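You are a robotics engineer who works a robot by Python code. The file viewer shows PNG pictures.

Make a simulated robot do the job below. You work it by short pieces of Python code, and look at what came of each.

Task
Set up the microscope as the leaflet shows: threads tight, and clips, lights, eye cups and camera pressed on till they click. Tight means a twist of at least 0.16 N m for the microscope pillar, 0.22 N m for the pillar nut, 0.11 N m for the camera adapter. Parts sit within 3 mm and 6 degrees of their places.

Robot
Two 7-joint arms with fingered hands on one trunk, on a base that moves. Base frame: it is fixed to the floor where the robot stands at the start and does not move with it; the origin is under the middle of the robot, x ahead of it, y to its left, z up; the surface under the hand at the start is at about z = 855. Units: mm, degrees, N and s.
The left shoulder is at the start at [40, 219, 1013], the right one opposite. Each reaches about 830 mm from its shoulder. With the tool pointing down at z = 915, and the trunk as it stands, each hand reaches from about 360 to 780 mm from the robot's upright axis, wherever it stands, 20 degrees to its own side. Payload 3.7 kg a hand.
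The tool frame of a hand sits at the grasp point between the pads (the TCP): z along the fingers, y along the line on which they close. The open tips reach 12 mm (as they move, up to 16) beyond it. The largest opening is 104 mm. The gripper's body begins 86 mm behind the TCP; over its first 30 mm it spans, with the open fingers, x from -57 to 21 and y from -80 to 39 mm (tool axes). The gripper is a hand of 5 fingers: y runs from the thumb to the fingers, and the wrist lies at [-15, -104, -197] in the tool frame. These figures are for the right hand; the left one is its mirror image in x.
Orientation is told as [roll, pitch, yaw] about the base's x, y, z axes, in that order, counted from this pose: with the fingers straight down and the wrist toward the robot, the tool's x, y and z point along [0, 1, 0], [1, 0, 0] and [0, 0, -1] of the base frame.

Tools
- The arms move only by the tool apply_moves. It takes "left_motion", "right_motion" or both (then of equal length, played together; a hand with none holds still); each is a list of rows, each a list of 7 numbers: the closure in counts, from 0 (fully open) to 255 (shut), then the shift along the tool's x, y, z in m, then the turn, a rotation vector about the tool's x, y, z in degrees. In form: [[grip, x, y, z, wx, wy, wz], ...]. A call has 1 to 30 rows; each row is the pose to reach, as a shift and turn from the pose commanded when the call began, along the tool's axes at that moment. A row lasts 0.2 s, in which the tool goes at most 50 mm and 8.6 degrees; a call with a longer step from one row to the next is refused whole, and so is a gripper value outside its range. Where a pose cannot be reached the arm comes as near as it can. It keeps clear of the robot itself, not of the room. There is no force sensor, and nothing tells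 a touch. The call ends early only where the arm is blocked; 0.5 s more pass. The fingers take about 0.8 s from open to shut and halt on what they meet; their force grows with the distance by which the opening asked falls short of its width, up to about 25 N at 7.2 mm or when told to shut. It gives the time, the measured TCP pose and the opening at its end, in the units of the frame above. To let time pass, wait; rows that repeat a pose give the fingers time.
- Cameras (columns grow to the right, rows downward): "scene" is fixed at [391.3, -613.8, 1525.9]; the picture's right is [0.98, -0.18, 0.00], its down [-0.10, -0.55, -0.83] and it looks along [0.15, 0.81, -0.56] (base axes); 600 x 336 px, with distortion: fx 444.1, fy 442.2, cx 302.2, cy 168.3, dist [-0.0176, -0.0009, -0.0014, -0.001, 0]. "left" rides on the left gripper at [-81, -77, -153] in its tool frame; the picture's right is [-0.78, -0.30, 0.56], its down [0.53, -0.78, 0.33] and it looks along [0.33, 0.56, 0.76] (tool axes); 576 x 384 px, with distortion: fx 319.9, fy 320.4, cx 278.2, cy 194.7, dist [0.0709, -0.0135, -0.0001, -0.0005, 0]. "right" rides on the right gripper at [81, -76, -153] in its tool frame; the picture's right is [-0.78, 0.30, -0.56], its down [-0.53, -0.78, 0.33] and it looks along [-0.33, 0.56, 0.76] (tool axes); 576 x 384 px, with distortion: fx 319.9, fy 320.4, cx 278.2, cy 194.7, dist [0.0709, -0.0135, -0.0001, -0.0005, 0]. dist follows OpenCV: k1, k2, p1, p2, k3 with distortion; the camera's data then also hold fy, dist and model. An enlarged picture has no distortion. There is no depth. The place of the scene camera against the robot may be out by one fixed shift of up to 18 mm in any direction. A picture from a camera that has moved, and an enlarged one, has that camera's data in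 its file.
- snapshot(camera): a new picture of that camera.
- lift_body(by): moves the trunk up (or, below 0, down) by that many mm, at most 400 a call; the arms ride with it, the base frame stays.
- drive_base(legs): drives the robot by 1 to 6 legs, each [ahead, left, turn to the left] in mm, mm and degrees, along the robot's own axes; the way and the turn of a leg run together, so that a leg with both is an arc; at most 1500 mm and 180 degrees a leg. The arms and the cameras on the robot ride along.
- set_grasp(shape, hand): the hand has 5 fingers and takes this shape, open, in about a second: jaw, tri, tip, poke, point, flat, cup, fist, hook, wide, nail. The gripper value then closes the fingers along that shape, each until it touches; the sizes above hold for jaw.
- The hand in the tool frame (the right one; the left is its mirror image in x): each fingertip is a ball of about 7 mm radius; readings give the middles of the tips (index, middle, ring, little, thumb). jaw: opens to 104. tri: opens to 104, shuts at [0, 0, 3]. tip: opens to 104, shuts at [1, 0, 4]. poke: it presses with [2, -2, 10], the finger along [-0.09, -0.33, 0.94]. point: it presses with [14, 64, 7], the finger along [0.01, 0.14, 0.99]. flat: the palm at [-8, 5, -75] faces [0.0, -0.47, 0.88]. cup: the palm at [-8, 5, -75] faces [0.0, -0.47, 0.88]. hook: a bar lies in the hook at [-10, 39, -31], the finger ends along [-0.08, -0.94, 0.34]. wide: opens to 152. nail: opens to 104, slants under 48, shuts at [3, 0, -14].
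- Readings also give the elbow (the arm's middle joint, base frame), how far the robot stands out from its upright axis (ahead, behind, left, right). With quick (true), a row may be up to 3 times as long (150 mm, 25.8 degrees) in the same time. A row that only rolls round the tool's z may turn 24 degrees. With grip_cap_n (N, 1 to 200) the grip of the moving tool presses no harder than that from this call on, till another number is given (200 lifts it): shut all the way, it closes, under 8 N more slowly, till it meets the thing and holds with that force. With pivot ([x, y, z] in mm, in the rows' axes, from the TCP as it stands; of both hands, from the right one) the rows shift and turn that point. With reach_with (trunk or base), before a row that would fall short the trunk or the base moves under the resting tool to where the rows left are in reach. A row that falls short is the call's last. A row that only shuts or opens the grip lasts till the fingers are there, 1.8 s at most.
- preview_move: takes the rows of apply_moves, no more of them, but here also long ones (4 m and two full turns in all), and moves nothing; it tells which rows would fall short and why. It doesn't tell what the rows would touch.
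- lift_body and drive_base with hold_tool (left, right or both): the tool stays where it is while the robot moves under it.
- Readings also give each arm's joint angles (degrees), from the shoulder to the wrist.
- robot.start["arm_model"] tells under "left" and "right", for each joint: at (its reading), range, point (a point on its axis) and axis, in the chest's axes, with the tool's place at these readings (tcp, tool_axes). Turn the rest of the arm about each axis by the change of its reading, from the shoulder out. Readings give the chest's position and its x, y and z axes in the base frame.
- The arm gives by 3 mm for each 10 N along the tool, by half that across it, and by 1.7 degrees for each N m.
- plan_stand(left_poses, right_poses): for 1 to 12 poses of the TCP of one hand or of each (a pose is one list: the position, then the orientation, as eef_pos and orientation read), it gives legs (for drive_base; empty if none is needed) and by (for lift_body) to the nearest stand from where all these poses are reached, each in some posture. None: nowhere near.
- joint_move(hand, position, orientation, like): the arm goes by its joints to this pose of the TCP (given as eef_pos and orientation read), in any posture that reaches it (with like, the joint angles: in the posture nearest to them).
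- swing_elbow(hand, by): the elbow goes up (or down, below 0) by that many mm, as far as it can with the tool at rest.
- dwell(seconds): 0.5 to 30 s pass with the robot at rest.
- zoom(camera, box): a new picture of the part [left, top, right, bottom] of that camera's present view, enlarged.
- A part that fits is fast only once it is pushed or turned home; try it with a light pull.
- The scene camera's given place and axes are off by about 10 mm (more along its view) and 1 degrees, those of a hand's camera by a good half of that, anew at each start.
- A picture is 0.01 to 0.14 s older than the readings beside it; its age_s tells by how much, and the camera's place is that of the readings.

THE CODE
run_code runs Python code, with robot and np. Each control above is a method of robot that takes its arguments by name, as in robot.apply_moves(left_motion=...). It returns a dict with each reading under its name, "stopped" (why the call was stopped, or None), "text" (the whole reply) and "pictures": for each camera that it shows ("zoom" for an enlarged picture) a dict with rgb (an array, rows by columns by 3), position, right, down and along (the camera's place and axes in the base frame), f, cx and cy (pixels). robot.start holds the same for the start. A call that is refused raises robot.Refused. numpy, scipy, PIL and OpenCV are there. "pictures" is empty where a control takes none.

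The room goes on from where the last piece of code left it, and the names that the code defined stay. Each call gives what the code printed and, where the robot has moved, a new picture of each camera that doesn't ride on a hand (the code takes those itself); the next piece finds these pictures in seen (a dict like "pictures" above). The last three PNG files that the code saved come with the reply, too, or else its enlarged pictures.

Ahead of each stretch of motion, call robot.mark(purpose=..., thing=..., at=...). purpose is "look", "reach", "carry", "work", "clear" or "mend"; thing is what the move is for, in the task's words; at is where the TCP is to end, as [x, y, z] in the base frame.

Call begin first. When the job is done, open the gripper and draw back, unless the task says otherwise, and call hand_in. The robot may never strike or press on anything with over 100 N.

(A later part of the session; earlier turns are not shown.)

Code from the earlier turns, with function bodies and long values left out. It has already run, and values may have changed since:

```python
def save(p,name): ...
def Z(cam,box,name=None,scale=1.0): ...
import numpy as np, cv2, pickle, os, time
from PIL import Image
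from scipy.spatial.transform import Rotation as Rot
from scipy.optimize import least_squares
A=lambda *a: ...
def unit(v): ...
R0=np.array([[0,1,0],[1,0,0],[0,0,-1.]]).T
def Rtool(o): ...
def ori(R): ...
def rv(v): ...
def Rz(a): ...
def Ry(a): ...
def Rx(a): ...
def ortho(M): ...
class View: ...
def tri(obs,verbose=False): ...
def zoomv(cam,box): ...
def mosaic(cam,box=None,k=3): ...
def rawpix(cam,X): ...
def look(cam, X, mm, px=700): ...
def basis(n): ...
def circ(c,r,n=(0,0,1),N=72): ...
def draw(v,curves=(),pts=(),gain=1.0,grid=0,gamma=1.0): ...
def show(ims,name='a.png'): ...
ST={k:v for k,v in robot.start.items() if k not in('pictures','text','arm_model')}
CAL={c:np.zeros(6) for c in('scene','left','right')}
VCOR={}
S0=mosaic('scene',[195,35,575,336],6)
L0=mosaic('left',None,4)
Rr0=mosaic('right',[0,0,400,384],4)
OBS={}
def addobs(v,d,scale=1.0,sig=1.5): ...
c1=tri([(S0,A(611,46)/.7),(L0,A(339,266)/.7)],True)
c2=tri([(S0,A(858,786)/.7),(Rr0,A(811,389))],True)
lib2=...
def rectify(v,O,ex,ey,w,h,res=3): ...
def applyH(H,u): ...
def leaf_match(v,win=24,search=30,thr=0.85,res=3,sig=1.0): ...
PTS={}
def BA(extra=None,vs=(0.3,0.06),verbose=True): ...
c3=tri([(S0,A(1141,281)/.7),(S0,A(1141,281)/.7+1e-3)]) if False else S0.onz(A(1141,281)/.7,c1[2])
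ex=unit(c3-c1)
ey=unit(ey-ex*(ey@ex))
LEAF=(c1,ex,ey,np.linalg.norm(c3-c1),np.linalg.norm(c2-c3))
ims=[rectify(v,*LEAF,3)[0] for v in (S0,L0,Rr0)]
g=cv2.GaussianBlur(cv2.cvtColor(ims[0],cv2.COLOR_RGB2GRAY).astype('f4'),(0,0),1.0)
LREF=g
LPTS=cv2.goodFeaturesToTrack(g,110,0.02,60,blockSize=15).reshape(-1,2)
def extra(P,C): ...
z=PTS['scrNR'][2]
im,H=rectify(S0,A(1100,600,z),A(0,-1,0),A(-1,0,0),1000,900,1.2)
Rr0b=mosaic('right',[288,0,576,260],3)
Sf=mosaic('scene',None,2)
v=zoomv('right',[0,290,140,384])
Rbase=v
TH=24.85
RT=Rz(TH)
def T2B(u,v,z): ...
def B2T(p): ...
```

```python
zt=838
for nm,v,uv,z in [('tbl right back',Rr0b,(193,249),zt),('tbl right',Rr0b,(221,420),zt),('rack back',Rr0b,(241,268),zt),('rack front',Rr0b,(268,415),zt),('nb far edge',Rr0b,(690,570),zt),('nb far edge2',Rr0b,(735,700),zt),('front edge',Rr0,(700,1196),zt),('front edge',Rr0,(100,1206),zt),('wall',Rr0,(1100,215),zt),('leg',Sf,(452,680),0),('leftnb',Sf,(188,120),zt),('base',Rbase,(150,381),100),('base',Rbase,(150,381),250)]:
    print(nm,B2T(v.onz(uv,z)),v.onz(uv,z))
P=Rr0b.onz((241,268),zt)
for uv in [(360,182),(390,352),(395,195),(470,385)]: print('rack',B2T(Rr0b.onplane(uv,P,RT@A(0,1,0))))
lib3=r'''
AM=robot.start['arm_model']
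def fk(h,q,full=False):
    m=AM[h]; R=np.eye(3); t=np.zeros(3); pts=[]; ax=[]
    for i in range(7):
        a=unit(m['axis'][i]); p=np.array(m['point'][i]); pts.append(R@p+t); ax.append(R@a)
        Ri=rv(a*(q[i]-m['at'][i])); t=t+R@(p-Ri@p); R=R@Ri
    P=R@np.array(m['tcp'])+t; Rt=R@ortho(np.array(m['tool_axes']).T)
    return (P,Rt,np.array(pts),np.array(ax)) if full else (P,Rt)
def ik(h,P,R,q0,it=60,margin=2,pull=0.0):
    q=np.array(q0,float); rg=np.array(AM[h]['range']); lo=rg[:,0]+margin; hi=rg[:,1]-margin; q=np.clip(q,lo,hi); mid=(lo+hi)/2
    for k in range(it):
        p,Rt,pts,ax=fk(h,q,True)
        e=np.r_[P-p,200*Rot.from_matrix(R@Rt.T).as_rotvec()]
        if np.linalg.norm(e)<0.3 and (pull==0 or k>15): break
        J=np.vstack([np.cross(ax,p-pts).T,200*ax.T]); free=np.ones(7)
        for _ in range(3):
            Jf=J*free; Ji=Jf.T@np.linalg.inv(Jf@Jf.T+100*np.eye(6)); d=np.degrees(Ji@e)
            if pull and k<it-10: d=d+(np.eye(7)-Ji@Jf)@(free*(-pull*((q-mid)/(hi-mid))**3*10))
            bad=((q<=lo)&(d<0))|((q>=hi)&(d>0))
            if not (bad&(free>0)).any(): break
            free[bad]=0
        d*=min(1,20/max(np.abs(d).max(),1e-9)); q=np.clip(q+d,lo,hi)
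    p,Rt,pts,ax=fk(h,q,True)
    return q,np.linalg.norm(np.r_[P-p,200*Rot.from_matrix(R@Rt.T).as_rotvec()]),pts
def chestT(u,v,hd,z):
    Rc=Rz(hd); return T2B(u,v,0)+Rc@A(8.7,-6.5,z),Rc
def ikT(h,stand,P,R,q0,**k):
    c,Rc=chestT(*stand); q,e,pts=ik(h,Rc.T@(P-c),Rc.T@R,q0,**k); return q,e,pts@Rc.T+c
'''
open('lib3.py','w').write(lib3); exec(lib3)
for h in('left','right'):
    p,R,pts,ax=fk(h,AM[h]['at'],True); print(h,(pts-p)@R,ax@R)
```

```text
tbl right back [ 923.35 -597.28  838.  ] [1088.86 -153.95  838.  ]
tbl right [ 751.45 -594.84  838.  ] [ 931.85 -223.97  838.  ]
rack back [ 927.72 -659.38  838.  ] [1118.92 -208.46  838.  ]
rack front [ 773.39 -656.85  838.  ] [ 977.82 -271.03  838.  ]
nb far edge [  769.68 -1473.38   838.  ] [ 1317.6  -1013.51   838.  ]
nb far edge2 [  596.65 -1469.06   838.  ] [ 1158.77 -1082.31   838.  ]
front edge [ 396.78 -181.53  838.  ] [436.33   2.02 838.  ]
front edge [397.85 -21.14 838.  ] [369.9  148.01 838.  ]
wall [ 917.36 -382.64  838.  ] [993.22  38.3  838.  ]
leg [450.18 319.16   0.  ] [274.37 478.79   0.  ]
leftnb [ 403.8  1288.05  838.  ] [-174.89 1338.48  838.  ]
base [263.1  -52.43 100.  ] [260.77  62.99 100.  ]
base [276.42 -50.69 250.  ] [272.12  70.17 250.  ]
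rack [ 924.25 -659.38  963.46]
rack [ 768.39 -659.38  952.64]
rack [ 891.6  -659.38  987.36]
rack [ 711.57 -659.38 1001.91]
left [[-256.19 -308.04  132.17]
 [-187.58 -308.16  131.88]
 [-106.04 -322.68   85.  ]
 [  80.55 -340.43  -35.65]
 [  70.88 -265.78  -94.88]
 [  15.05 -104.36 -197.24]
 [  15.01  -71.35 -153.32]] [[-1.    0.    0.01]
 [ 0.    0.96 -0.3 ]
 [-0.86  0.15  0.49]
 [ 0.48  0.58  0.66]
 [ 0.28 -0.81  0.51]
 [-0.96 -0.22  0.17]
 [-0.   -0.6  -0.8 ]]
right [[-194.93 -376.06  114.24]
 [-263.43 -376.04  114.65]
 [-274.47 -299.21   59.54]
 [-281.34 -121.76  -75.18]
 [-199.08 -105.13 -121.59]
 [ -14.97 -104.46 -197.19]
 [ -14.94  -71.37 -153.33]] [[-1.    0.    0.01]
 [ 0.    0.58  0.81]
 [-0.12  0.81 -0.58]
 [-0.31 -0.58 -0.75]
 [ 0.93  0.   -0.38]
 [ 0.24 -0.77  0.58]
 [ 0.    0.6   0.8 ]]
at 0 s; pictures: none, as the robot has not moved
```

```python
def RtT(yaw,pitch=0,roll=0):
    # yaw in table frame; pitch>0 leans the fingers forward (away), roll about the closing line
    return RT@Rz(yaw)@Ry(-pitch)@Rx(roll)@R0
def yawrange(h,stand,p,pitch=0,roll=0,ys=np.arange(-120,121,15)):
    out=''
    for y in ys:
        ok=False
        for q0 in SEED[h]:
            q,e,pts=ikT(h,stand,T2B(*p),RtT(y,pitch,roll),q0,it=30)
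            if e<1: ok=True;break
        out+=('#' if ok else '.') if y!=0 else ('0' if ok else '|')
    return out
def mir(q): q=np.array(q,float); return q*np.array([1,1,-1,1,-1,-1,-1])
SEED={'left':[np.array(AM['left']['at'])],'right':[np.array(AM['right']['at'])]}
print(fk('left',AM['left']['at'])[0]); 
import itertools
# find the mirror map of joint signs
pr,Rr_=fk('right',AM['right']['at'])
for s in itertools.product([1,-1],repeat=7):
    p,R=fk('left',np.array(AM['right']['at'])*s)
    if np.linalg.norm(p-A(pr[0],-pr[1]+13,pr[2]))<25: print(s,p,R[:,2])
for s in itertools.product([1,-1],repeat=7):
    pass
```

```text
[337.8 414.3 132.9]
(1, 1, 1, 1, 1, 1, 1) [405.62 -37.62 119.54] [ 0.02 -0.   -1.  ]
(1, 1, 1, 1, -1, -1, -1) [390.6  -57.31 114.34] [-0.05 -0.28 -0.96]
at 0 s; pictures: none, as the robot has not moved
```

```python
sd=[np.array(AM['left']['at']),np.array(AM['right']['at']),A(40,30,-20,60,-60,80,-60),A(40,60,-20,60,60,-80,60)]
SEED={'left':sd,'right':sd}
key={'plate':(643,184,858),'light':(450,215,930),'clip1':(685,100,858),'cpR':(725,-475,885),'lpR':(759,-517,960),'piltop':(789,-448,1060),'spacer':(789,-448,1190),'pilpick':(664,-295,1030),'carrier':(600,-132,885),'adapter':(700,-448,1110),'cup':(442,-190,855)}
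t=time.time()
for stand in [(115,-400,TH,1014),(115,-400,TH,1200),(115,-250,TH,1100)]:
    print(stand,'   yaw -120..120')
    for k,p in key.items(): print('%8s'%k,'L',yawrange('left',stand,p),' R',yawrange('right',stand,p))
print(time.time()-t)
```

```text
(115, -400, 24.85, 1014)    yaw -120..120
   plate L ......##0########  R ........|........
   light L ...#####0########  R ........|........
   clip1 L .....###0########  R ........|........
     cpR L ...#####0##......  R ..######0######..
     lpR L ......##|........  R ....####0#####...
  piltop L ........|........  R .......#0##......
  spacer L ........|........  R ........|........
 pilpick L .#######0######..  R ......##0######..
 carrier L ########0########  R ........|..###...
 adapter L ....####0#.......  R .....###0#####...
     cup L ######..|...#####  R ........|########
(115, -400, 24.85, 1200)    yaw -120..120
   plate L ......##0########  R ........|........
   light L ########0########  R ........|........
   clip1 L .....###0#######.  R ........|........
     cpR L ...#####0##......  R ...#####0######..
     lpR L .....###0........  R ...#####0#####...
  piltop L .....###0#.......  R .....###0####....
  spacer L .......#|........  R ......##0###.....
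 pilpick L ########0########  R .....###0#######.
 carrier L ########0########  R ........|..##....
 adapter L ..######0###.....  R ..######0#######.
     cup L ########|.#######  R ........0########
(115, -250, 24.85, 1100)    yaw -120..120
   plate L ..######0########  R ........|........
   light L ########0########  R ........|........
   clip1 L ..######0########  R ........|........
     cpR L ........|........  R .#######0######..
     lpR L ........|........  R ..######0####....
  piltop L ........|........  R ....####0###.....
  spacer L ........|........  R ......##0#.......
 pilpick L .#######0####....  R ..######0########
 carrier L ########0########  R .....###0########
 adapter L ........|........  R ..######0######..
     cup L ######..0########  R ########0########
75.4184033870697
at 0 s; pictures: none, as the robot has not moved
```

```python
P=A(ST['right_eef_pos']); R=Rtool(ST['right_orientation'])
v=S0.around(P+R@A(0,-10,-50),110,1000)
cur=[np.array([P+R@A(0,y,z) for y in np.arange(-100,101,2)]) for z in (0,-20,-40,-60,-80)]+[np.array([P+R@A(0,y,z) for z in np.arange(-120,21,2)]) for y in (0,)]
show(draw(v,cur,[P+R@A(t) for t in ST['right_fingertips']],gamma=0.7),'a.png')
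v=Rr0.crop(800,450,1564,1500,1); show(draw(v,[],[P+R@A(t) for t in ST['right_fingertips']]+[P],gamma=0.7),'b.png')
```

```text
at 0 s; pictures: a.png, b.png
```

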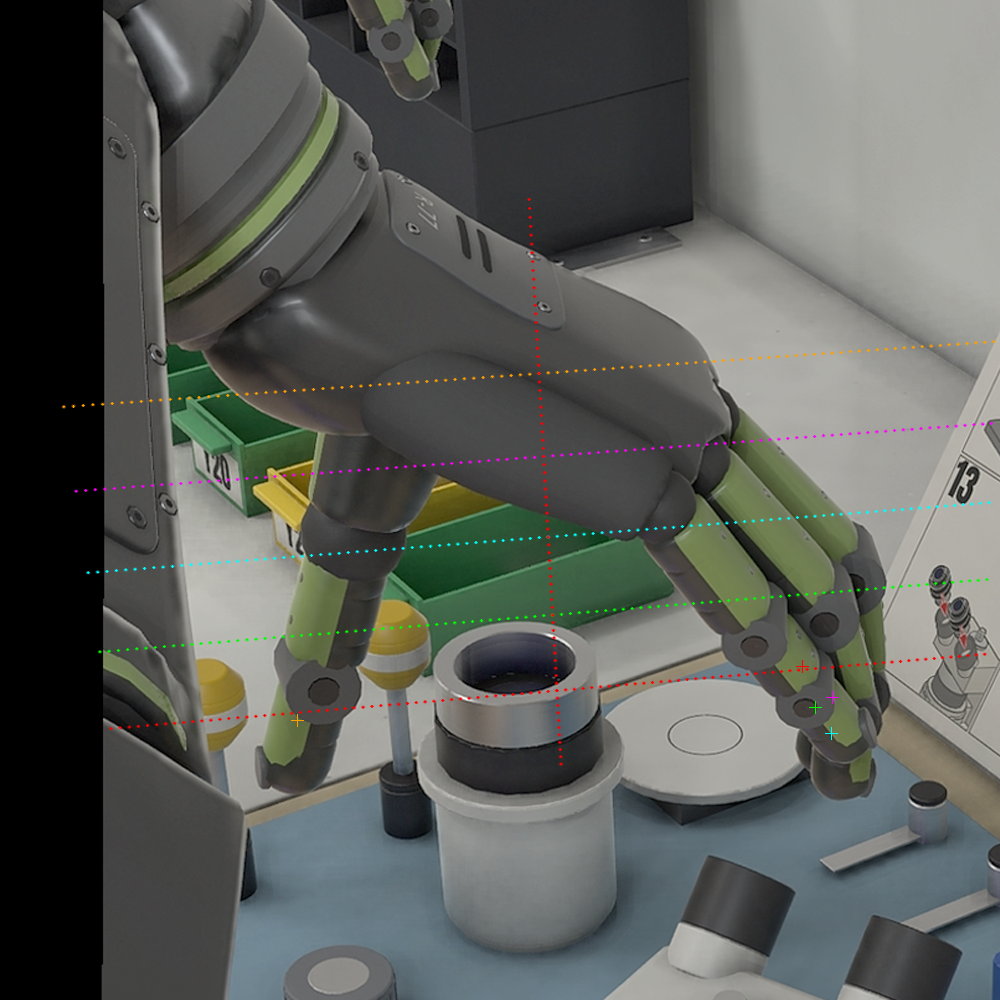

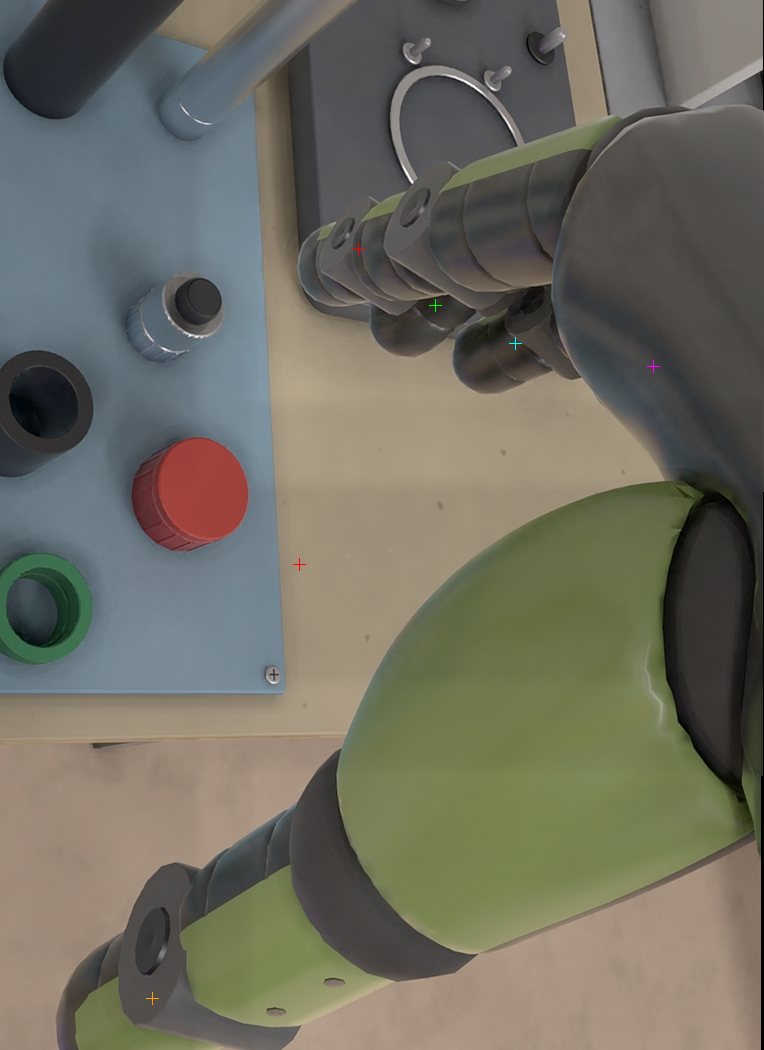

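```python
def tips(h,st=None):
    st=ST if st is None else st
    P=A(st[h+'_eef_pos']); R=Rtool(st[h+'_orientation']); return np.array([P+R@A(t) for t in st[h+'_fingertips']])
def ball(v,X,r=7): return circ(X,r,X-v.pose()[0],40)
tr=tips('right'); tl=tips('left')
V={}
V['s_rt']=S0.around(tr[4]+A(0,0,-10),25,500); V['s_rf']=S0.around(tr[1]+A(0,0,-10),25,500); V['s_lf']=S0.around(tl[0]+A(0,0,-10),25,500)
V['r_f']=Rr0.around(tr[1]+A(0,0,-5),28,600); V['r_t']=Rr0.around(tr[4]+A(0,0,-5),20,500)
V['l_f']=L0.around(tl[1]+A(0,0,-5),28,600); V['l_t']=L0.around(tl[4]+A(0,0,-5),20,500)
def tipshow():
    al=np.vstack([tr,tl])
    for n,ks in zip('abc',[('s_rt','s_rf','s_lf'),('r_f','r_t'),('l_f','l_t')]):
        show([draw(V[k],[ball(V[k],X) for X in (tl if k in('s_lf','l_f','l_t') else tr)],gamma=0.6,grid=50) for k in ks],n+'.png')
tipshow()
```

```text
at 0 s; pictures: a.png, b.png, c.png
```

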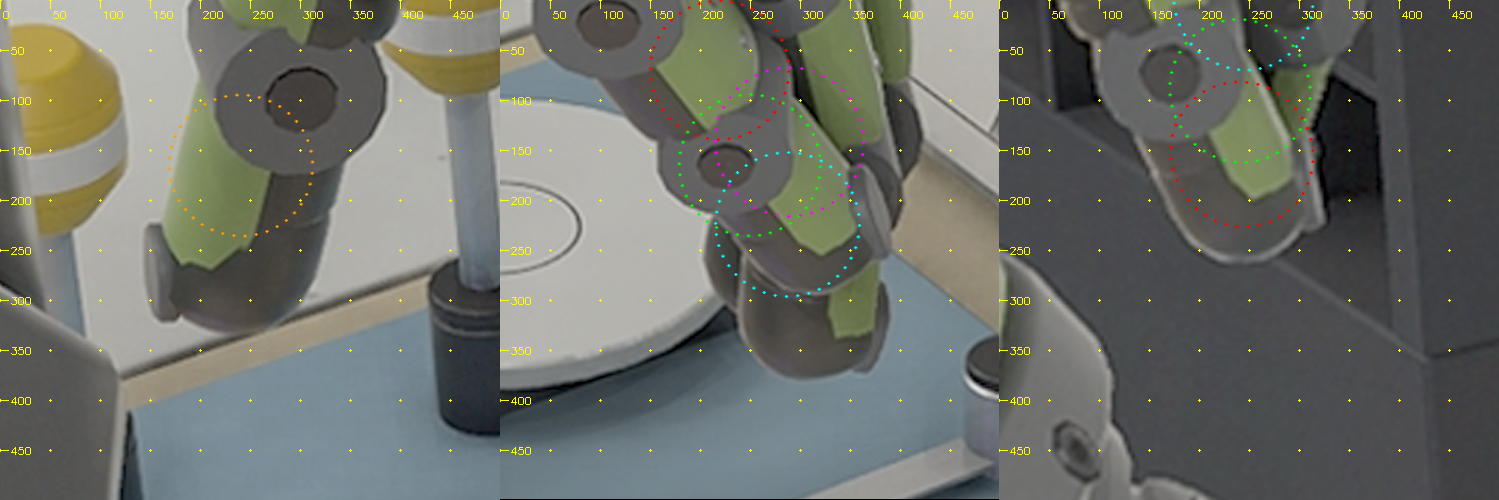

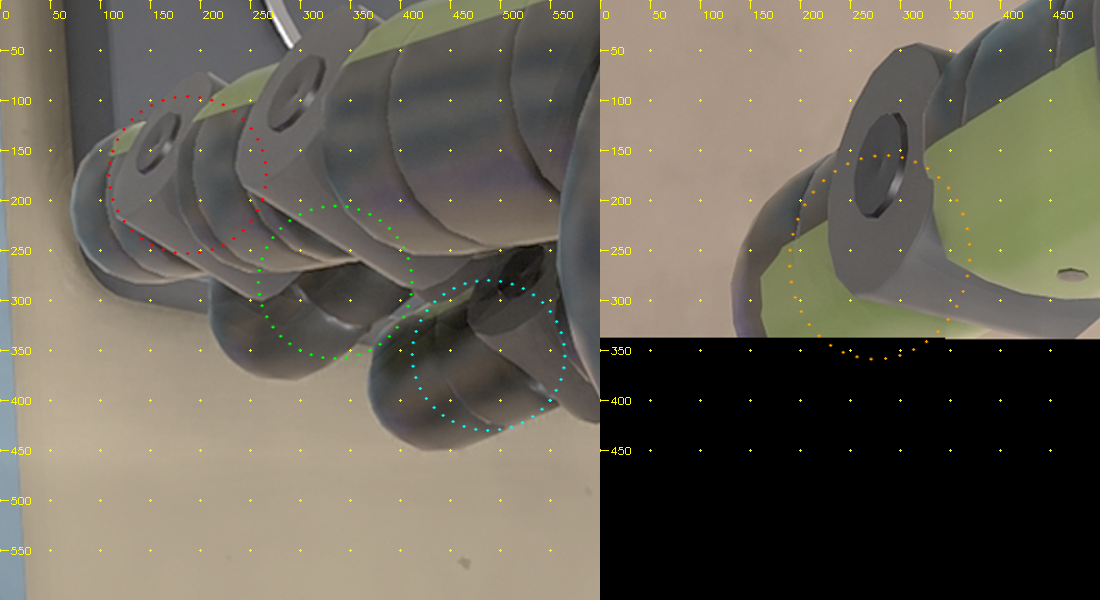

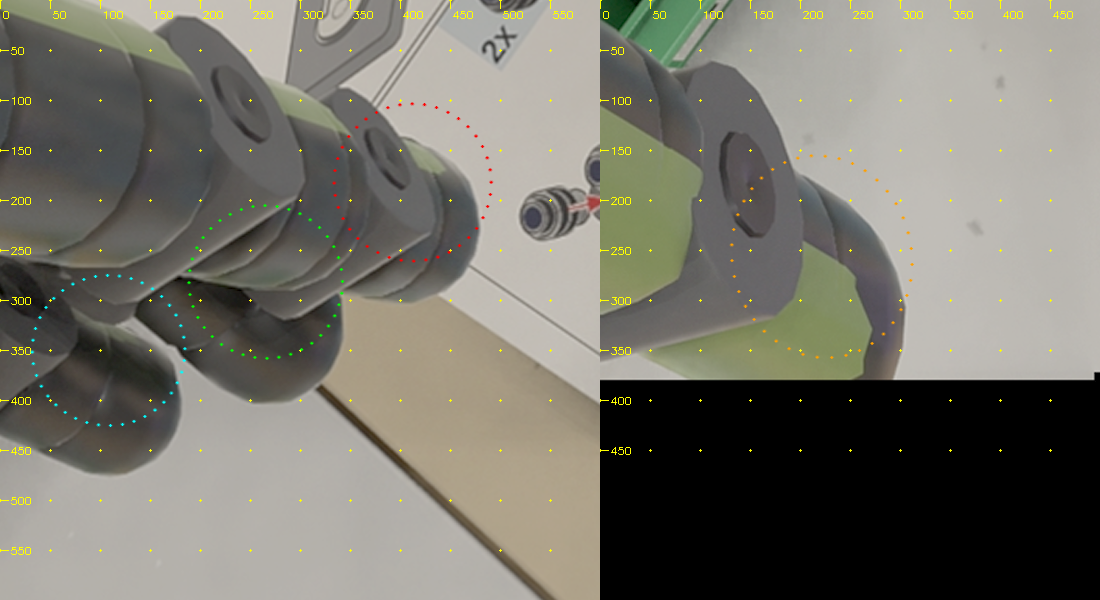

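```python
KN=[]
def known(v,uv,X,sigmm): KN.append((v,A(uv),A(X),sigmm))
known(V['s_rt'],(241,255),tr[4],1.2); known(V['s_rf'],(313,303),tr[2],1.2); known(V['s_lf'],(240,190),tl[0],1.2)
for uv,i in [((148,207),0),((288,303),1),((443,375),2)]: known(V['r_f'],uv,tr[i],0.8)
for uv,i in [((400,222),0),((266,327),1),((106,399),2)]: known(V['l_f'],uv,tl[i],0.8)
LEVEL=[('knA','knB'),('cl1','cl2'),('cpL','cpR'),('ey1','ey2'),('cup1','cup2')]
def knres(C):
    out=[]
    for v,uv,X,s in KN:
        d=C[['scene','left','right'].index(v.cam)]
        c=((X-v.p0)@v.R0-d[:3])@rv(d[3:]); out+=list((c[:2]/c[2]-v.nrm(uv))*c[2]/s)
    return out
def extra(P,C): return [(P(a)[2]-P(b)[2])/.3 for a,b in LEVEL]+knres(C)
BA(extra); print(np.array(knres(np.array([CAL[c] for c in('scene','left','right')]))))
for k,p in PTS.items():
    if k[0]!='L': print(k,B2T(p))
```

```text
rms 0.18514393696228762 n 167 it 3
scene [-10.79  -7.3   11.66  -0.37   0.3   -0.59] +- [3.13 2.71 4.   0.19 0.22 0.23]
left [ 1.11 -1.89 -1.47  0.23  0.34 -0.1 ] +- [1.2  1.12 1.31 0.26 0.26 0.16]
right [ 4.13 -4.2  -3.48  0.   -0.14  0.03] +- [1.16 1.09 1.17 0.26 0.26 0.17]
left [ 280.2  317.6 1299.5] [-0.   -0.03 -0.01  0.01  0.   -0.  ]
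right [ 348.3  119.4 1278. ] [-0.02 -0.01 -0.   -0.   -0.01 -0.  ]
big []
[ 0.27 -0.89 -0.3   0.24  0.19  0.34 -0.16 -0.72  0.53  0.31  0.11  0.26  0.79  0.81 -0.57 -0.05 -0.13 -0.62]
scrNR [ 419.06 -324.26  855.66]
pil [ 659.21 -291.07 1068.41]
stud [ 781.68 -442.14  896.71]
lpR [ 752.2  -509.8   890.73]
cpL [ 719.7  -415.32  886.51]
cpR [ 718.96 -469.2   886.53]
hstud [522.14 -21.91 917.57]
adap [ 556.03 -275.31  892.95]
nut [ 485.23 -284.1   875.03]
knA [454.41 112.02 875.33]
knB [448.52  54.5  875.33]
cl1 [680.76  95.62 871.79]
cl2 [680.72  47.32 871.79]
plate [639.5  178.7  867.93]
body [539.53 137.39 954.46]
sleeve [ 633.01 -131.7   910.15]
spL [ 660.17 -226.96  964.89]
spS [ 507.14 -212.69  888.63]
ey1 [447.9  -34.05 904.6 ]
ey2 [448.32 -81.   904.61]
cup1 [ 442.78 -150.38  872.02]
cup2 [ 439.75 -220.47  872.07]
at 0 s; pictures: none, as the robot has not moved
```

```python
c1=tri([(S0,A(611,46)/.7),(L0,A(339,266)/.7)],True); c2=tri([(S0,A(858,786)/.7),(Rr0,A(811,389))],True)
LP=np.array([p for k,p in PTS.items() if k[0]=='L']); m=LP.mean(0); u_,s_,vt=np.linalg.svd(LP-m); n=vt[2]; print(s_/np.sqrt(len(LP)),B2T(n))
c1=S0.onplane(A(611,46)/.7,m,n); c3=S0.onplane(A(1141,281)/.7,m,n); c2=S0.onplane(A(858,786)/.7,m,n)
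print(B2T(c1),B2T(c3),B2T(c2))
# keep the old reference picture: re-express its frame on the better plane
Hs=None
ex=unit(c3-c1); ey=c2-c3; ey=unit(ey-ex*(ey@ex))
LEAF=(c1,ex,ey,np.linalg.norm(c3-c1),np.linalg.norm(c2-c3))
g=cv2.GaussianBlur(cv2.cvtColor(rectify(S0,*LEAF,3)[0],cv2.COLOR_RGB2GRAY).astype('f4'),(0,0),1.0); LREF=g
LPTS=cv2.goodFeaturesToTrack(g,90,0.02,60,blockSize=15).reshape(-1,2)
for k in [k for k in OBS if k[0]=='L']: del OBS[k]; PTS.pop(k,None)
for v in (S0,L0,Rr0): print(leaf_match(v))
def panel(cam,x0,y0,w,h,res=12):
    O=c1+ex*x0+ey*y0; v=look(cam,O+ex*w/2+ey*h/2,max(w,h)*0.75,1500)
    return rectify(v,O,ex,ey,w,h,res)[0]
show([panel('left',146,55,72,62),],'a.png')
show([panel('scene',215,65,72,55)],'b.png')
show([panel('right',355,215,70,88,10),panel('right',285,255,72,45,10)],'c.png')
```

```text
[ 703.93  556.88 1115.22] [0.21, 0.21]
[744.26 113.14 855.84] [0.68, 0.68]
[104.36  61.65   0.08] [-0.87  0.    0.5 ]
[ 873.02  209.84 1114.87] [ 872.14 -210.69 1115.97] [ 722.32 -210.11  855.47]
78
48
12
at 0 s; pictures: a.png, b.png, c.png
```

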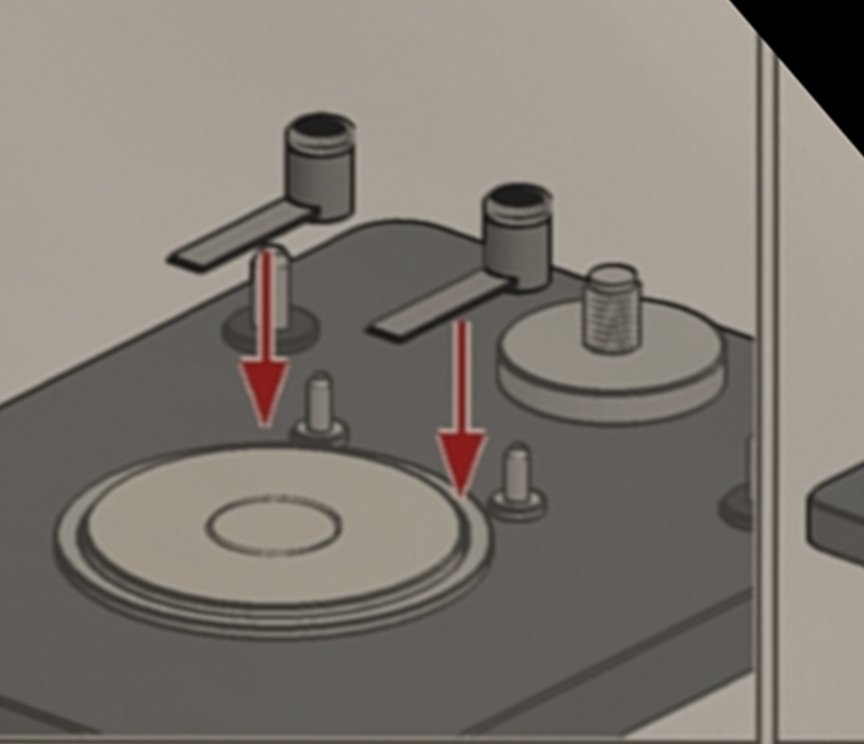

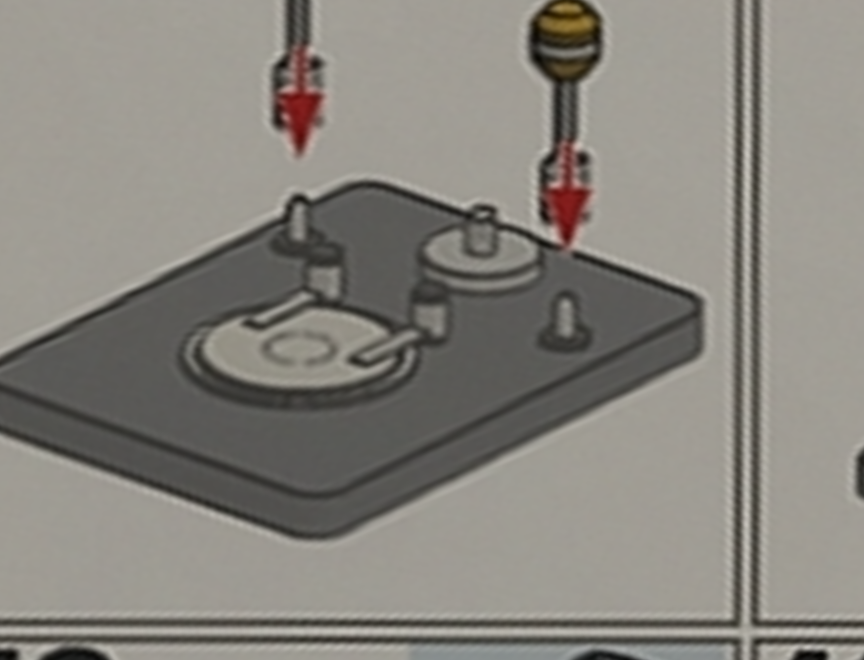

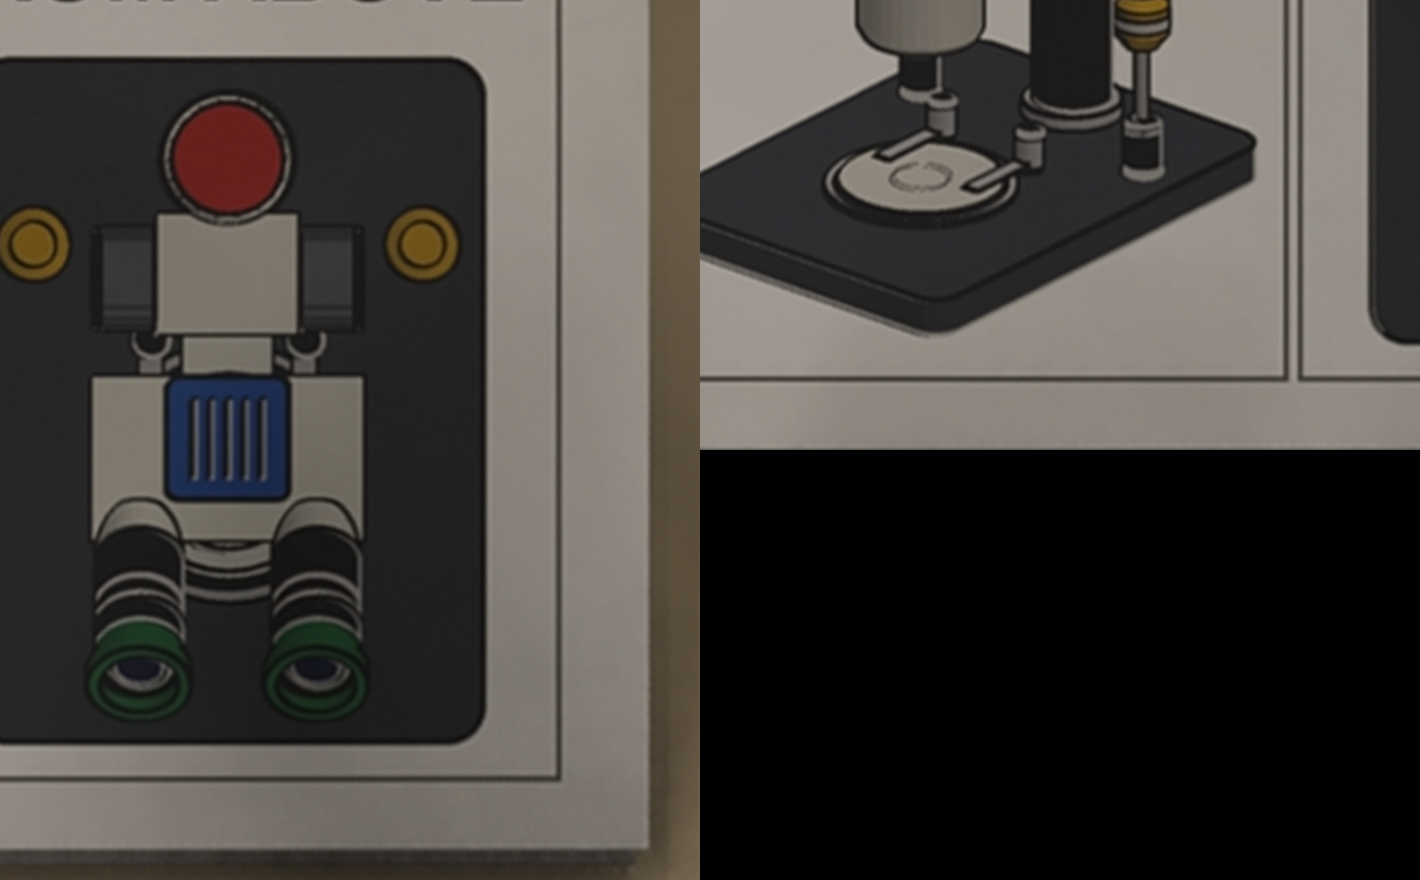

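```python
def upd(r):
    for k,v in r.items():
        if k not in('pictures','text','arm_model'): ST[k]=v
    if r.get('stopped'): print('STOPPED:',r['stopped'])
    return r
def pose(h): return A(ST[h+'_eef_pos']),Rtool(ST[h+'_orientation'])
def oriT(R): return ori(RT.T@R)
def rep(h=None):
    for k in ([h] if h else ['left','right']):
        P,R=pose(k); print(k,'T',B2T(P),oriT(R),'w',ST[k+'_grip_width'],'q',np.array(ST[k+'_joint angles']).round(0),'elb',B2T(ST[k+'_elbow']).round(0),'t',ST['t'])
d=T2B(120,-400,0)[:2]-A(ST['robot x, y, heading'][:2]); hd=ST['robot x, y, heading'][2]
d=(Rz(-hd)@A(d[0],d[1],0))[:2]; th=np.radians(TH-hd)
Vm=np.array([[np.sin(th),-(1-np.cos(th))],[1-np.cos(th),np.sin(th)]])/th
al=np.linalg.solve(Vm,d); print(d,al)
robot.mark(purpose='reach',thing='stage plate',at=T2B(120+357,-400+399,1145).tolist())
r=upd(robot.drive_base(legs=[[float(al[0]),float(al[1]),float(TH-hd)]])); print(r['text']); rep()
x,y,hd=ST['robot x, y, heading']; print(B2T(A(x,y,0)),hd)
```

```text
[ 275.89 -313.4 ] [ 204.21 -367.9 ]
t: 3.1
left_eef_pos: [432.9, 196.0, 1144.2]
left_orientation: [0.1, 0.1, 24.8]
left_grip_width: 103.9
left_shape: jaw
left_fingertips: [[-6.1, 58.1, 3.4], [11.4, 58.9, 3.4], [27.6, 60.4, -0.2], [43.1, 57.0, -18.5], [-1.0, -59.8, 2.5]]
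left_joint angles: [15.1, 122.4, 22.2, 96.1, 119.4, -84.2, 16.8]
left_elbow: [84.0, 124.0, 1186.9]
right_eef_pos: [647.0, -102.6, 1125.2]
right_orientation: [0.1, 0.2, 25.0]
right_grip_width: 103.4
right_shape: jaw
right_fingertips: [[6.3, 57.9, 3.0], [-11.7, 58.1, 3.3], [-28.0, 59.2, 0.2], [-43.2, 56.9, -18.7], [-0.1, -58.9, 2.0]]
right_joint angles: [125.2, 7.8, -72.5, 83.4, -93.9, 106.9, -105.2]
right_elbow: [649.9, -414.7, 1202.3]
trunk travel left (down, up): [-250.0, 221.0]
robot x, y, heading: [280.0, -318.2, 25.0]
stands out: [500.0, 419.0, 559.0, 310.0]
chest position: [278.7, -314.8, 1012.4]
chest axes: [[0.9064, 0.4225, -0.0006], [-0.4225, 0.9064, -0.0014], [-0.0001, 0.0015, 1.0]]
left T [ 475.19   -4.07 1144.2 ] [ 0.1   0.1  -0.05] w 103.9 q [ 15. 122.  22.  96. 119. -84.  17.] elb [ 128.   77. 1187.] t 3.1
right T [ 543.98 -365.   1125.2 ] [0.1  0.2  0.15] w 103.4 q [ 125.    8.  -72.   83.  -94.  107. -105.] elb [ 415. -649. 1202.] t 3.1
[ 120.35 -406.41    0.  ] 25.0
at 3 s; pictures: scene
```

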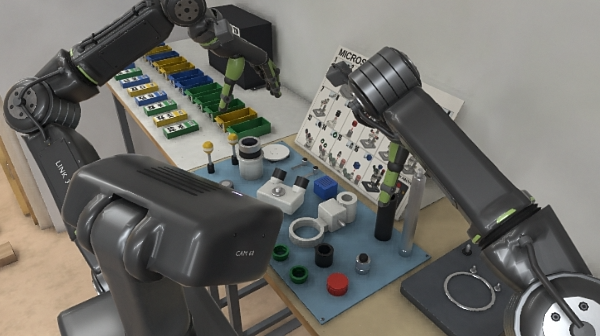

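```python
L1=mosaic('left',[130,0,576,384],4); R1=mosaic('right',[0,0,400,300],4)
print(leaf_match(L1),leaf_match(R1))
names=[k for k in PTS if k[0]!='L']
show(draw(L1,[],[PTS[k] for k in names]),'a.png'); show(draw(R1,[],[PTS[k] for k in names]),'b.png')
```

```text
56 10
at 3 s; pictures: a.png, b.png
```

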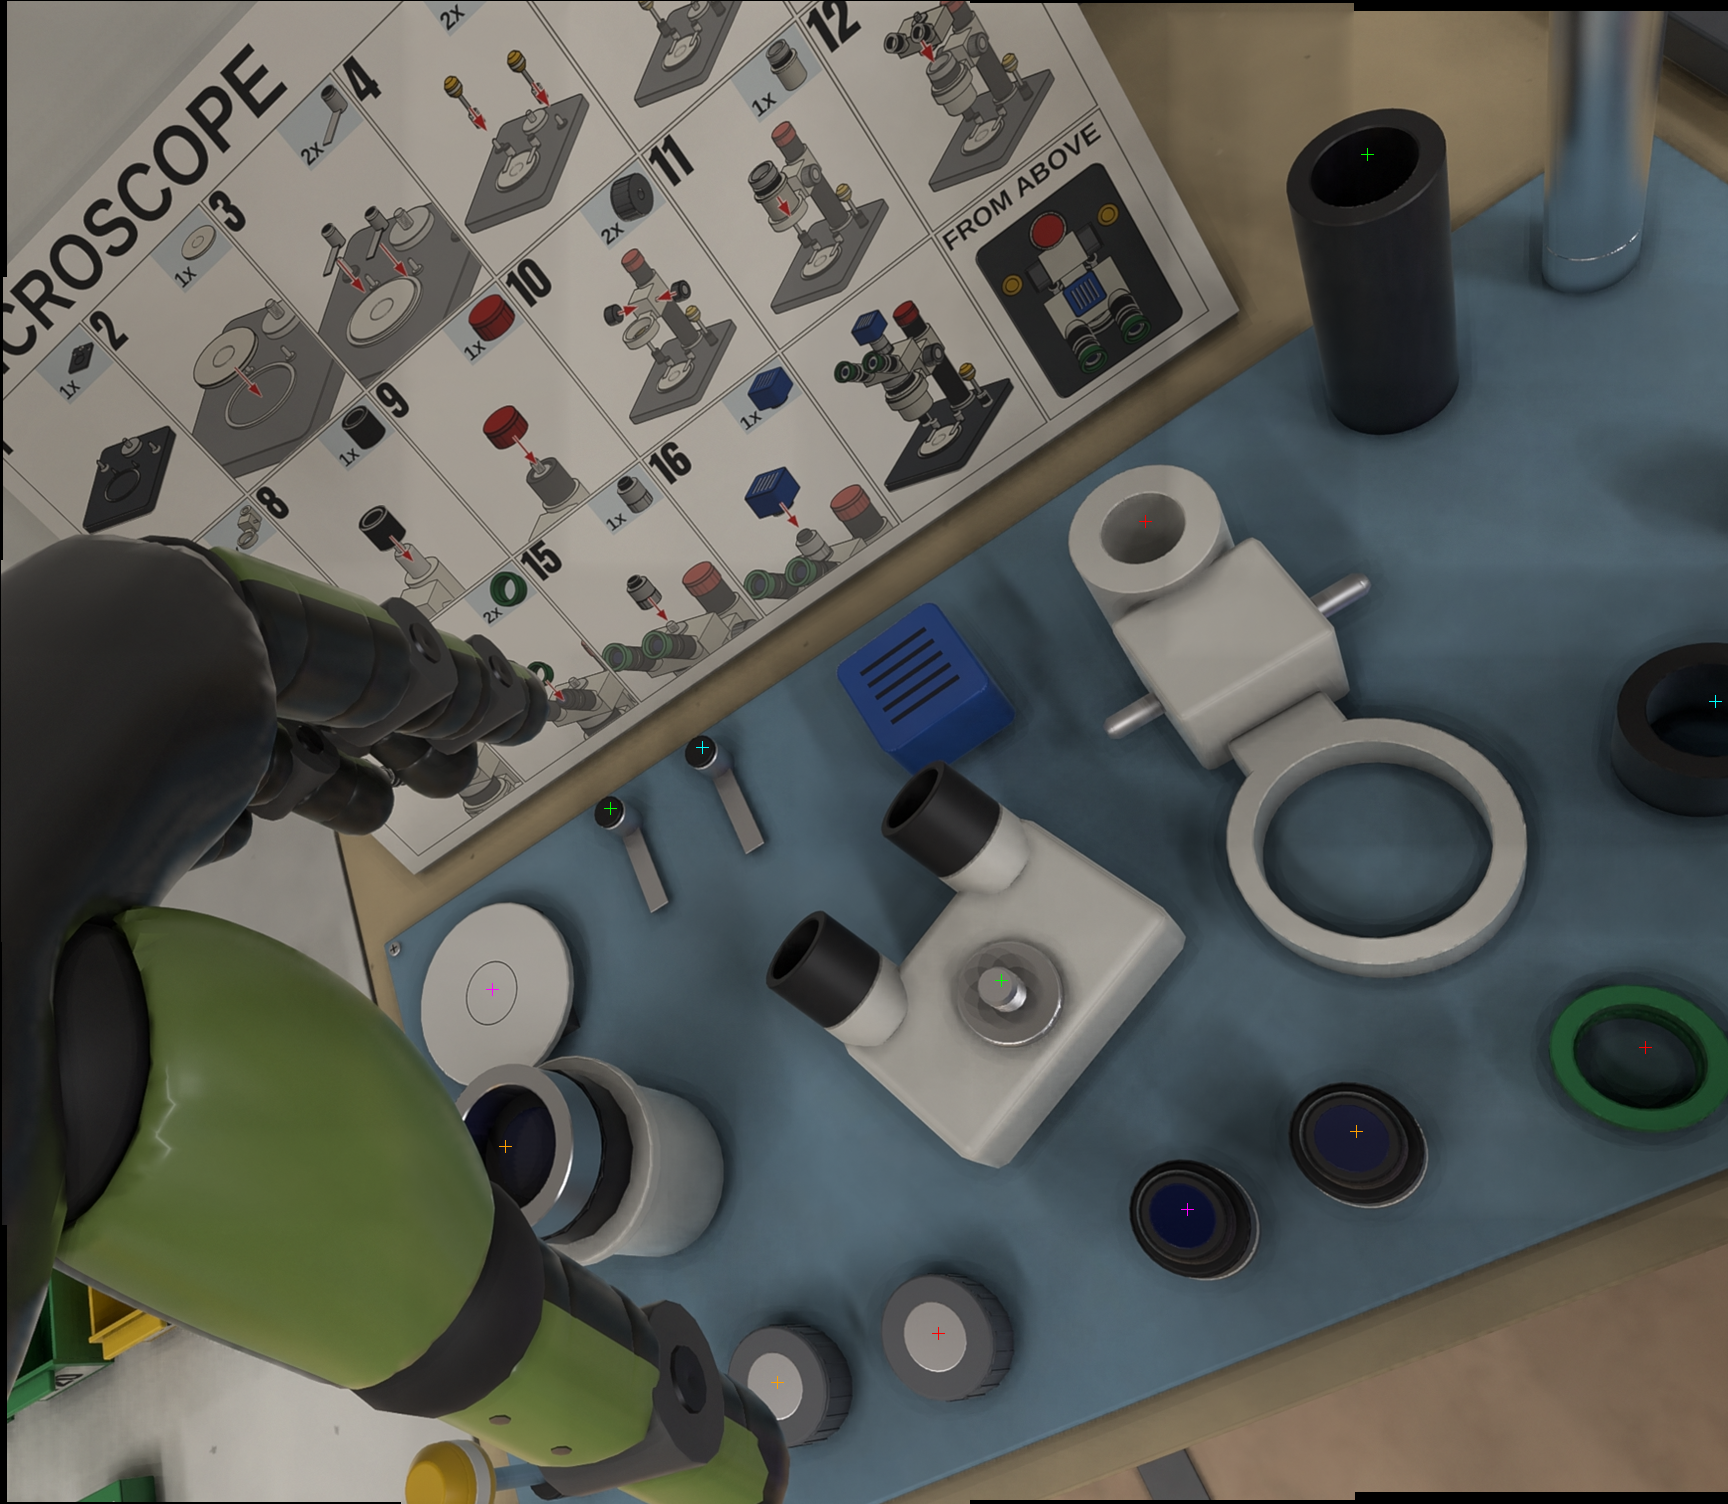

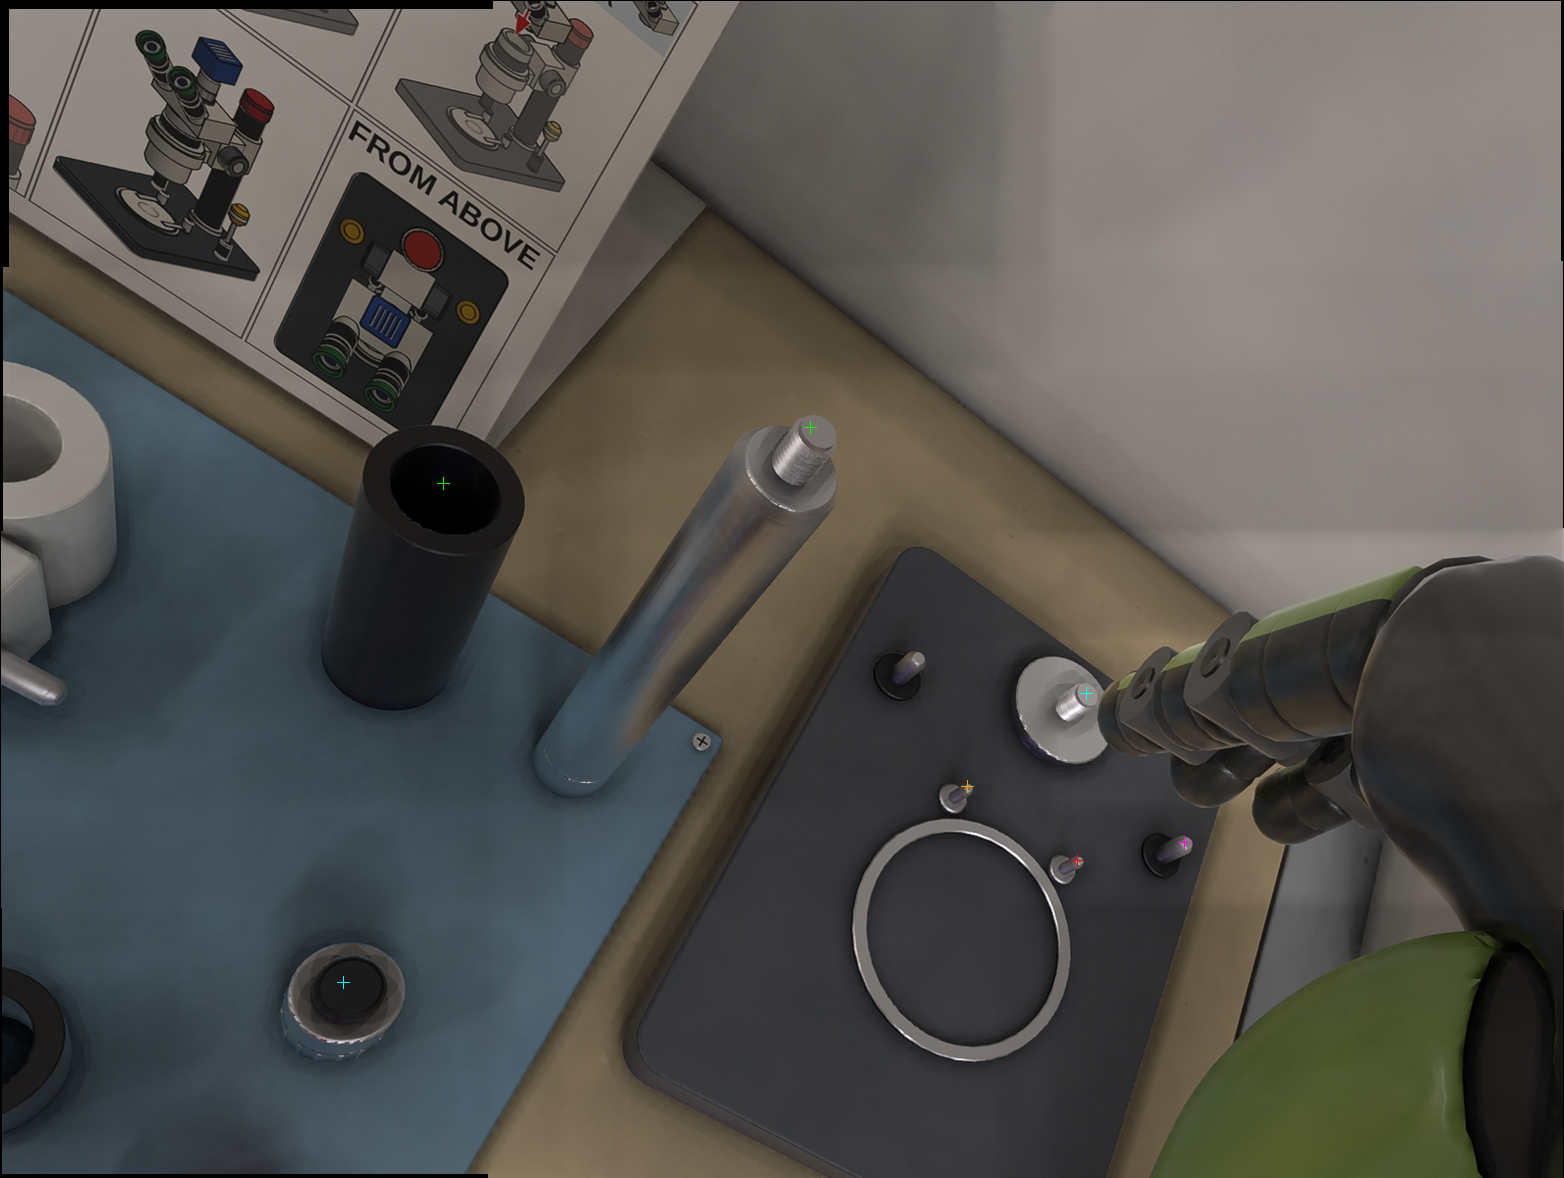

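```python
lib4=r'''
def fitcirc(v,c,r,n=(0,0,1),search=4,rtol=1.0,sign=0,arc=None,gam=0.6,win=0.5):
    c=A(c); n=unit(n); a,b=basis(n); half=r+rtol+search+2; res=float(np.clip(200/half,4,14)); N=int(2*half*res)
    im,H=rectify(v,c-a*half-b*half,a,b,N/res+1e-6,N/res+1e-6,res)
    g=cv2.GaussianBlur(((im/255.)**gam).astype('f4'),(0,0),max(1,0.15*res))
    gx=cv2.Sobel(g,cv2.CV_32F,1,0); gy=cv2.Sobel(g,cv2.CV_32F,0,1)
    t=np.linspace(0,2*np.pi,90,endpoint=False)
    if arc is not None:
        dirs=np.outer(np.cos(t),a)+np.outer(np.sin(t),b); w=v.pose()[0]-c; w=unit(w-n*(w@n))
        t=t[(dirs@w>arc[0])&(dirs@w<arc[1])]
    ct,st=np.cos(t),np.sin(t); c0=half*res
    def G(x,y):
        x=x.astype('f4').reshape(-1,len(t)); y=y.astype('f4').reshape(-1,len(t))
        u=cv2.remap(gx,x,y,cv2.INTER_LINEAR)*ct[:,None]+cv2.remap(gy,x,y,cv2.INTER_LINEAR)*st[:,None]
        if sign: return np.maximum(0,sign*u.mean(-1))
        return np.linalg.norm(u,axis=-1)/1.73
    ss=np.arange(-search,search+1e-6,0.2); dx,dy=[q.ravel() for q in np.meshgrid(ss,ss)]; best=(-1,)
    for rr in np.arange(r-rtol,r+rtol+1e-6,0.2):
        sc=np.sqrt(G(c0+res*(dx[:,None]+rr*ct),c0+res*(dy[:,None]+rr*st))).mean(1); i=sc.argmax()
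        if sc[i]>best[0]: best=(sc[i],dx[i],dy[i],rr)
    x=np.array(best[1:])
    for it in range(2):
        ds=np.arange(-win,win+1e-6,0.025)
        m=G(c0+res*(x[0]+(x[2]+ds[:,None])*ct),c0+res*(x[1]+(x[2]+ds[:,None])*st)); k=m.argmax(0); s=m.max(0)
        ok=(k>0)&(k<len(ds)-1)&(s>0.25*np.median(s))
        if ok.sum()<8: break
        E=np.c_[x[0]+(x[2]+ds[k])*ct,x[1]+(x[2]+ds[k])*st][ok]
        o=least_squares(lambda y:np.r_[np.hypot(E[:,0]-y[0],E[:,1]-y[1])-y[2],(y[2]-r)*(0 if rtol else 100)],x,loss='cauchy',f_scale=0.08); x=o.x
    q=float(np.mean(np.abs(o.fun[:-1])<0.15)*ok.mean()) if ok.sum()>=8 else 0
    return c+a*x[0]+b*x[1],x[2],q
def inview(v,X,m=10):
    u=v.proj(X); p,R=v.pose(); return (A(X)-p)@R[:,2]>0 and m<u[0]<v.img.shape[1]-m and m<u[1]<v.img.shape[0]-m
def sheet(ims,cols,name):
    h=max(i.shape[0] for i in ims); w=max(i.shape[1] for i in ims); rows=(len(ims)+cols-1)//cols
    S=np.zeros((rows*h,cols*w,3),'uint8')
    for i,m in enumerate(ims): S[i//cols*h:i//cols*h+m.shape[0],i%cols*w:i%cols*w+m.shape[1]]=m
    Image.fromarray(S).save(name)
def label(im,s): cv2.putText(im,s,(3,14),0,0.45,(255,255,0),1,cv2.LINE_AA); return im
'''
open('lib4.py','w').write(lib4); exec(lib4)
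addobs(L1,dict(hstud=(999,988),knB=(935,1337),cl1=(609,811),cl2=(701,751),plate=(491,993),sleeve=(1143,528),spL=(1366,166),ey1=(1182,1216),ey2=(1351,1138),cup1=(1640,1057),scrFL=(394,948)),1,2)
addobs(L0,dict(scrFL=(798,622)),0.7,1.5)
addobs(R1,dict(scrFR=(702,741),pil=(817,433),stud=(1087,695),lpR=(1186,845),lpL=(916,660),cpL=(968,789),cpR=(1078,862),adap=(352,986),spL=(444,488)),1,2)
addobs(S0,dict(lpL=(1158,893)),0.7,2)
LEVEL+=[('lpL','lpR'),('scrFR','scrNR'),('scrFL','scrNR')]
BA(extra,vs=(0.3,0.12))
for k,p in PTS.items():
    if k[0]!='L': print(k,B2T(p))
```

```text
rms 0.23141539374435519 n 261 it 5
scene [-9.89 -7.3   9.3  -0.39  0.22 -0.49] +- [2.3  2.01 2.1  0.13 0.15 0.14]
left [ 1.67 -2.74 -2.67  0.06  0.25 -0.13] +- [0.77 0.84 0.87 0.18 0.16 0.14]
right [ 4.3  -4.24 -4.36 -0.   -0.24  0.04] +- [0.75 0.83 0.89 0.19 0.15 0.14]
left [ 280.2  317.6 1299.5] [-0.02  0.06  0.14 -0.1  -0.01  0.01]
left [ 396.8   90.8 1296.4] [ 0.04 -0.17 -0.15  0.15  0.03 -0.03]
right [ 348.3  119.4 1278. ] [ 0.01  0.05  0.05 -0.07 -0.04 -0.04]
right [ 545.2  -61.2 1277.1] [-0.09 -0.07 -0.05  0.06 -0.05  0.04]
big []
scrNR [ 418.51 -324.3   853.92]
pil [ 659.88 -291.7  1067.4 ]
stud [ 782.77 -442.56  894.34]
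lpR [ 752.7  -510.68  888.8 ]
cpL [ 720.34 -415.64  884.19]
cpR [ 719.76 -469.67  884.2 ]
hstud [521.6  -21.1  916.89]
adap [ 556.16 -275.82  891.34]
nut [ 484.9  -284.04  873.49]
knA [453.58 112.63 874.92]
knB [447.85  55.08 874.92]
cl1 [681.2   96.77 870.3 ]
cl2 [681.04  48.36 870.3 ]
plate [639.31 180.21 866.81]
body [538.95 138.06 954.04]
sleeve [ 633.32 -131.1   908.59]
spL [ 659.71 -226.46  963.67]
spS [ 506.89 -212.38  887.16]
ey1 [447.25 -33.   903.47]
ey2 [447.74 -80.21 903.47]
cup1 [ 441.92 -149.68  870.64]
cup2 [ 439.2  -220.18  870.69]
scrFR [ 693.23 -325.03  853.9 ]
scrFL [694.86 233.39 853.91]
lpL [ 752.93 -373.99  888.8 ]
at 3 s; pictures: none, as the robot has not moved
```

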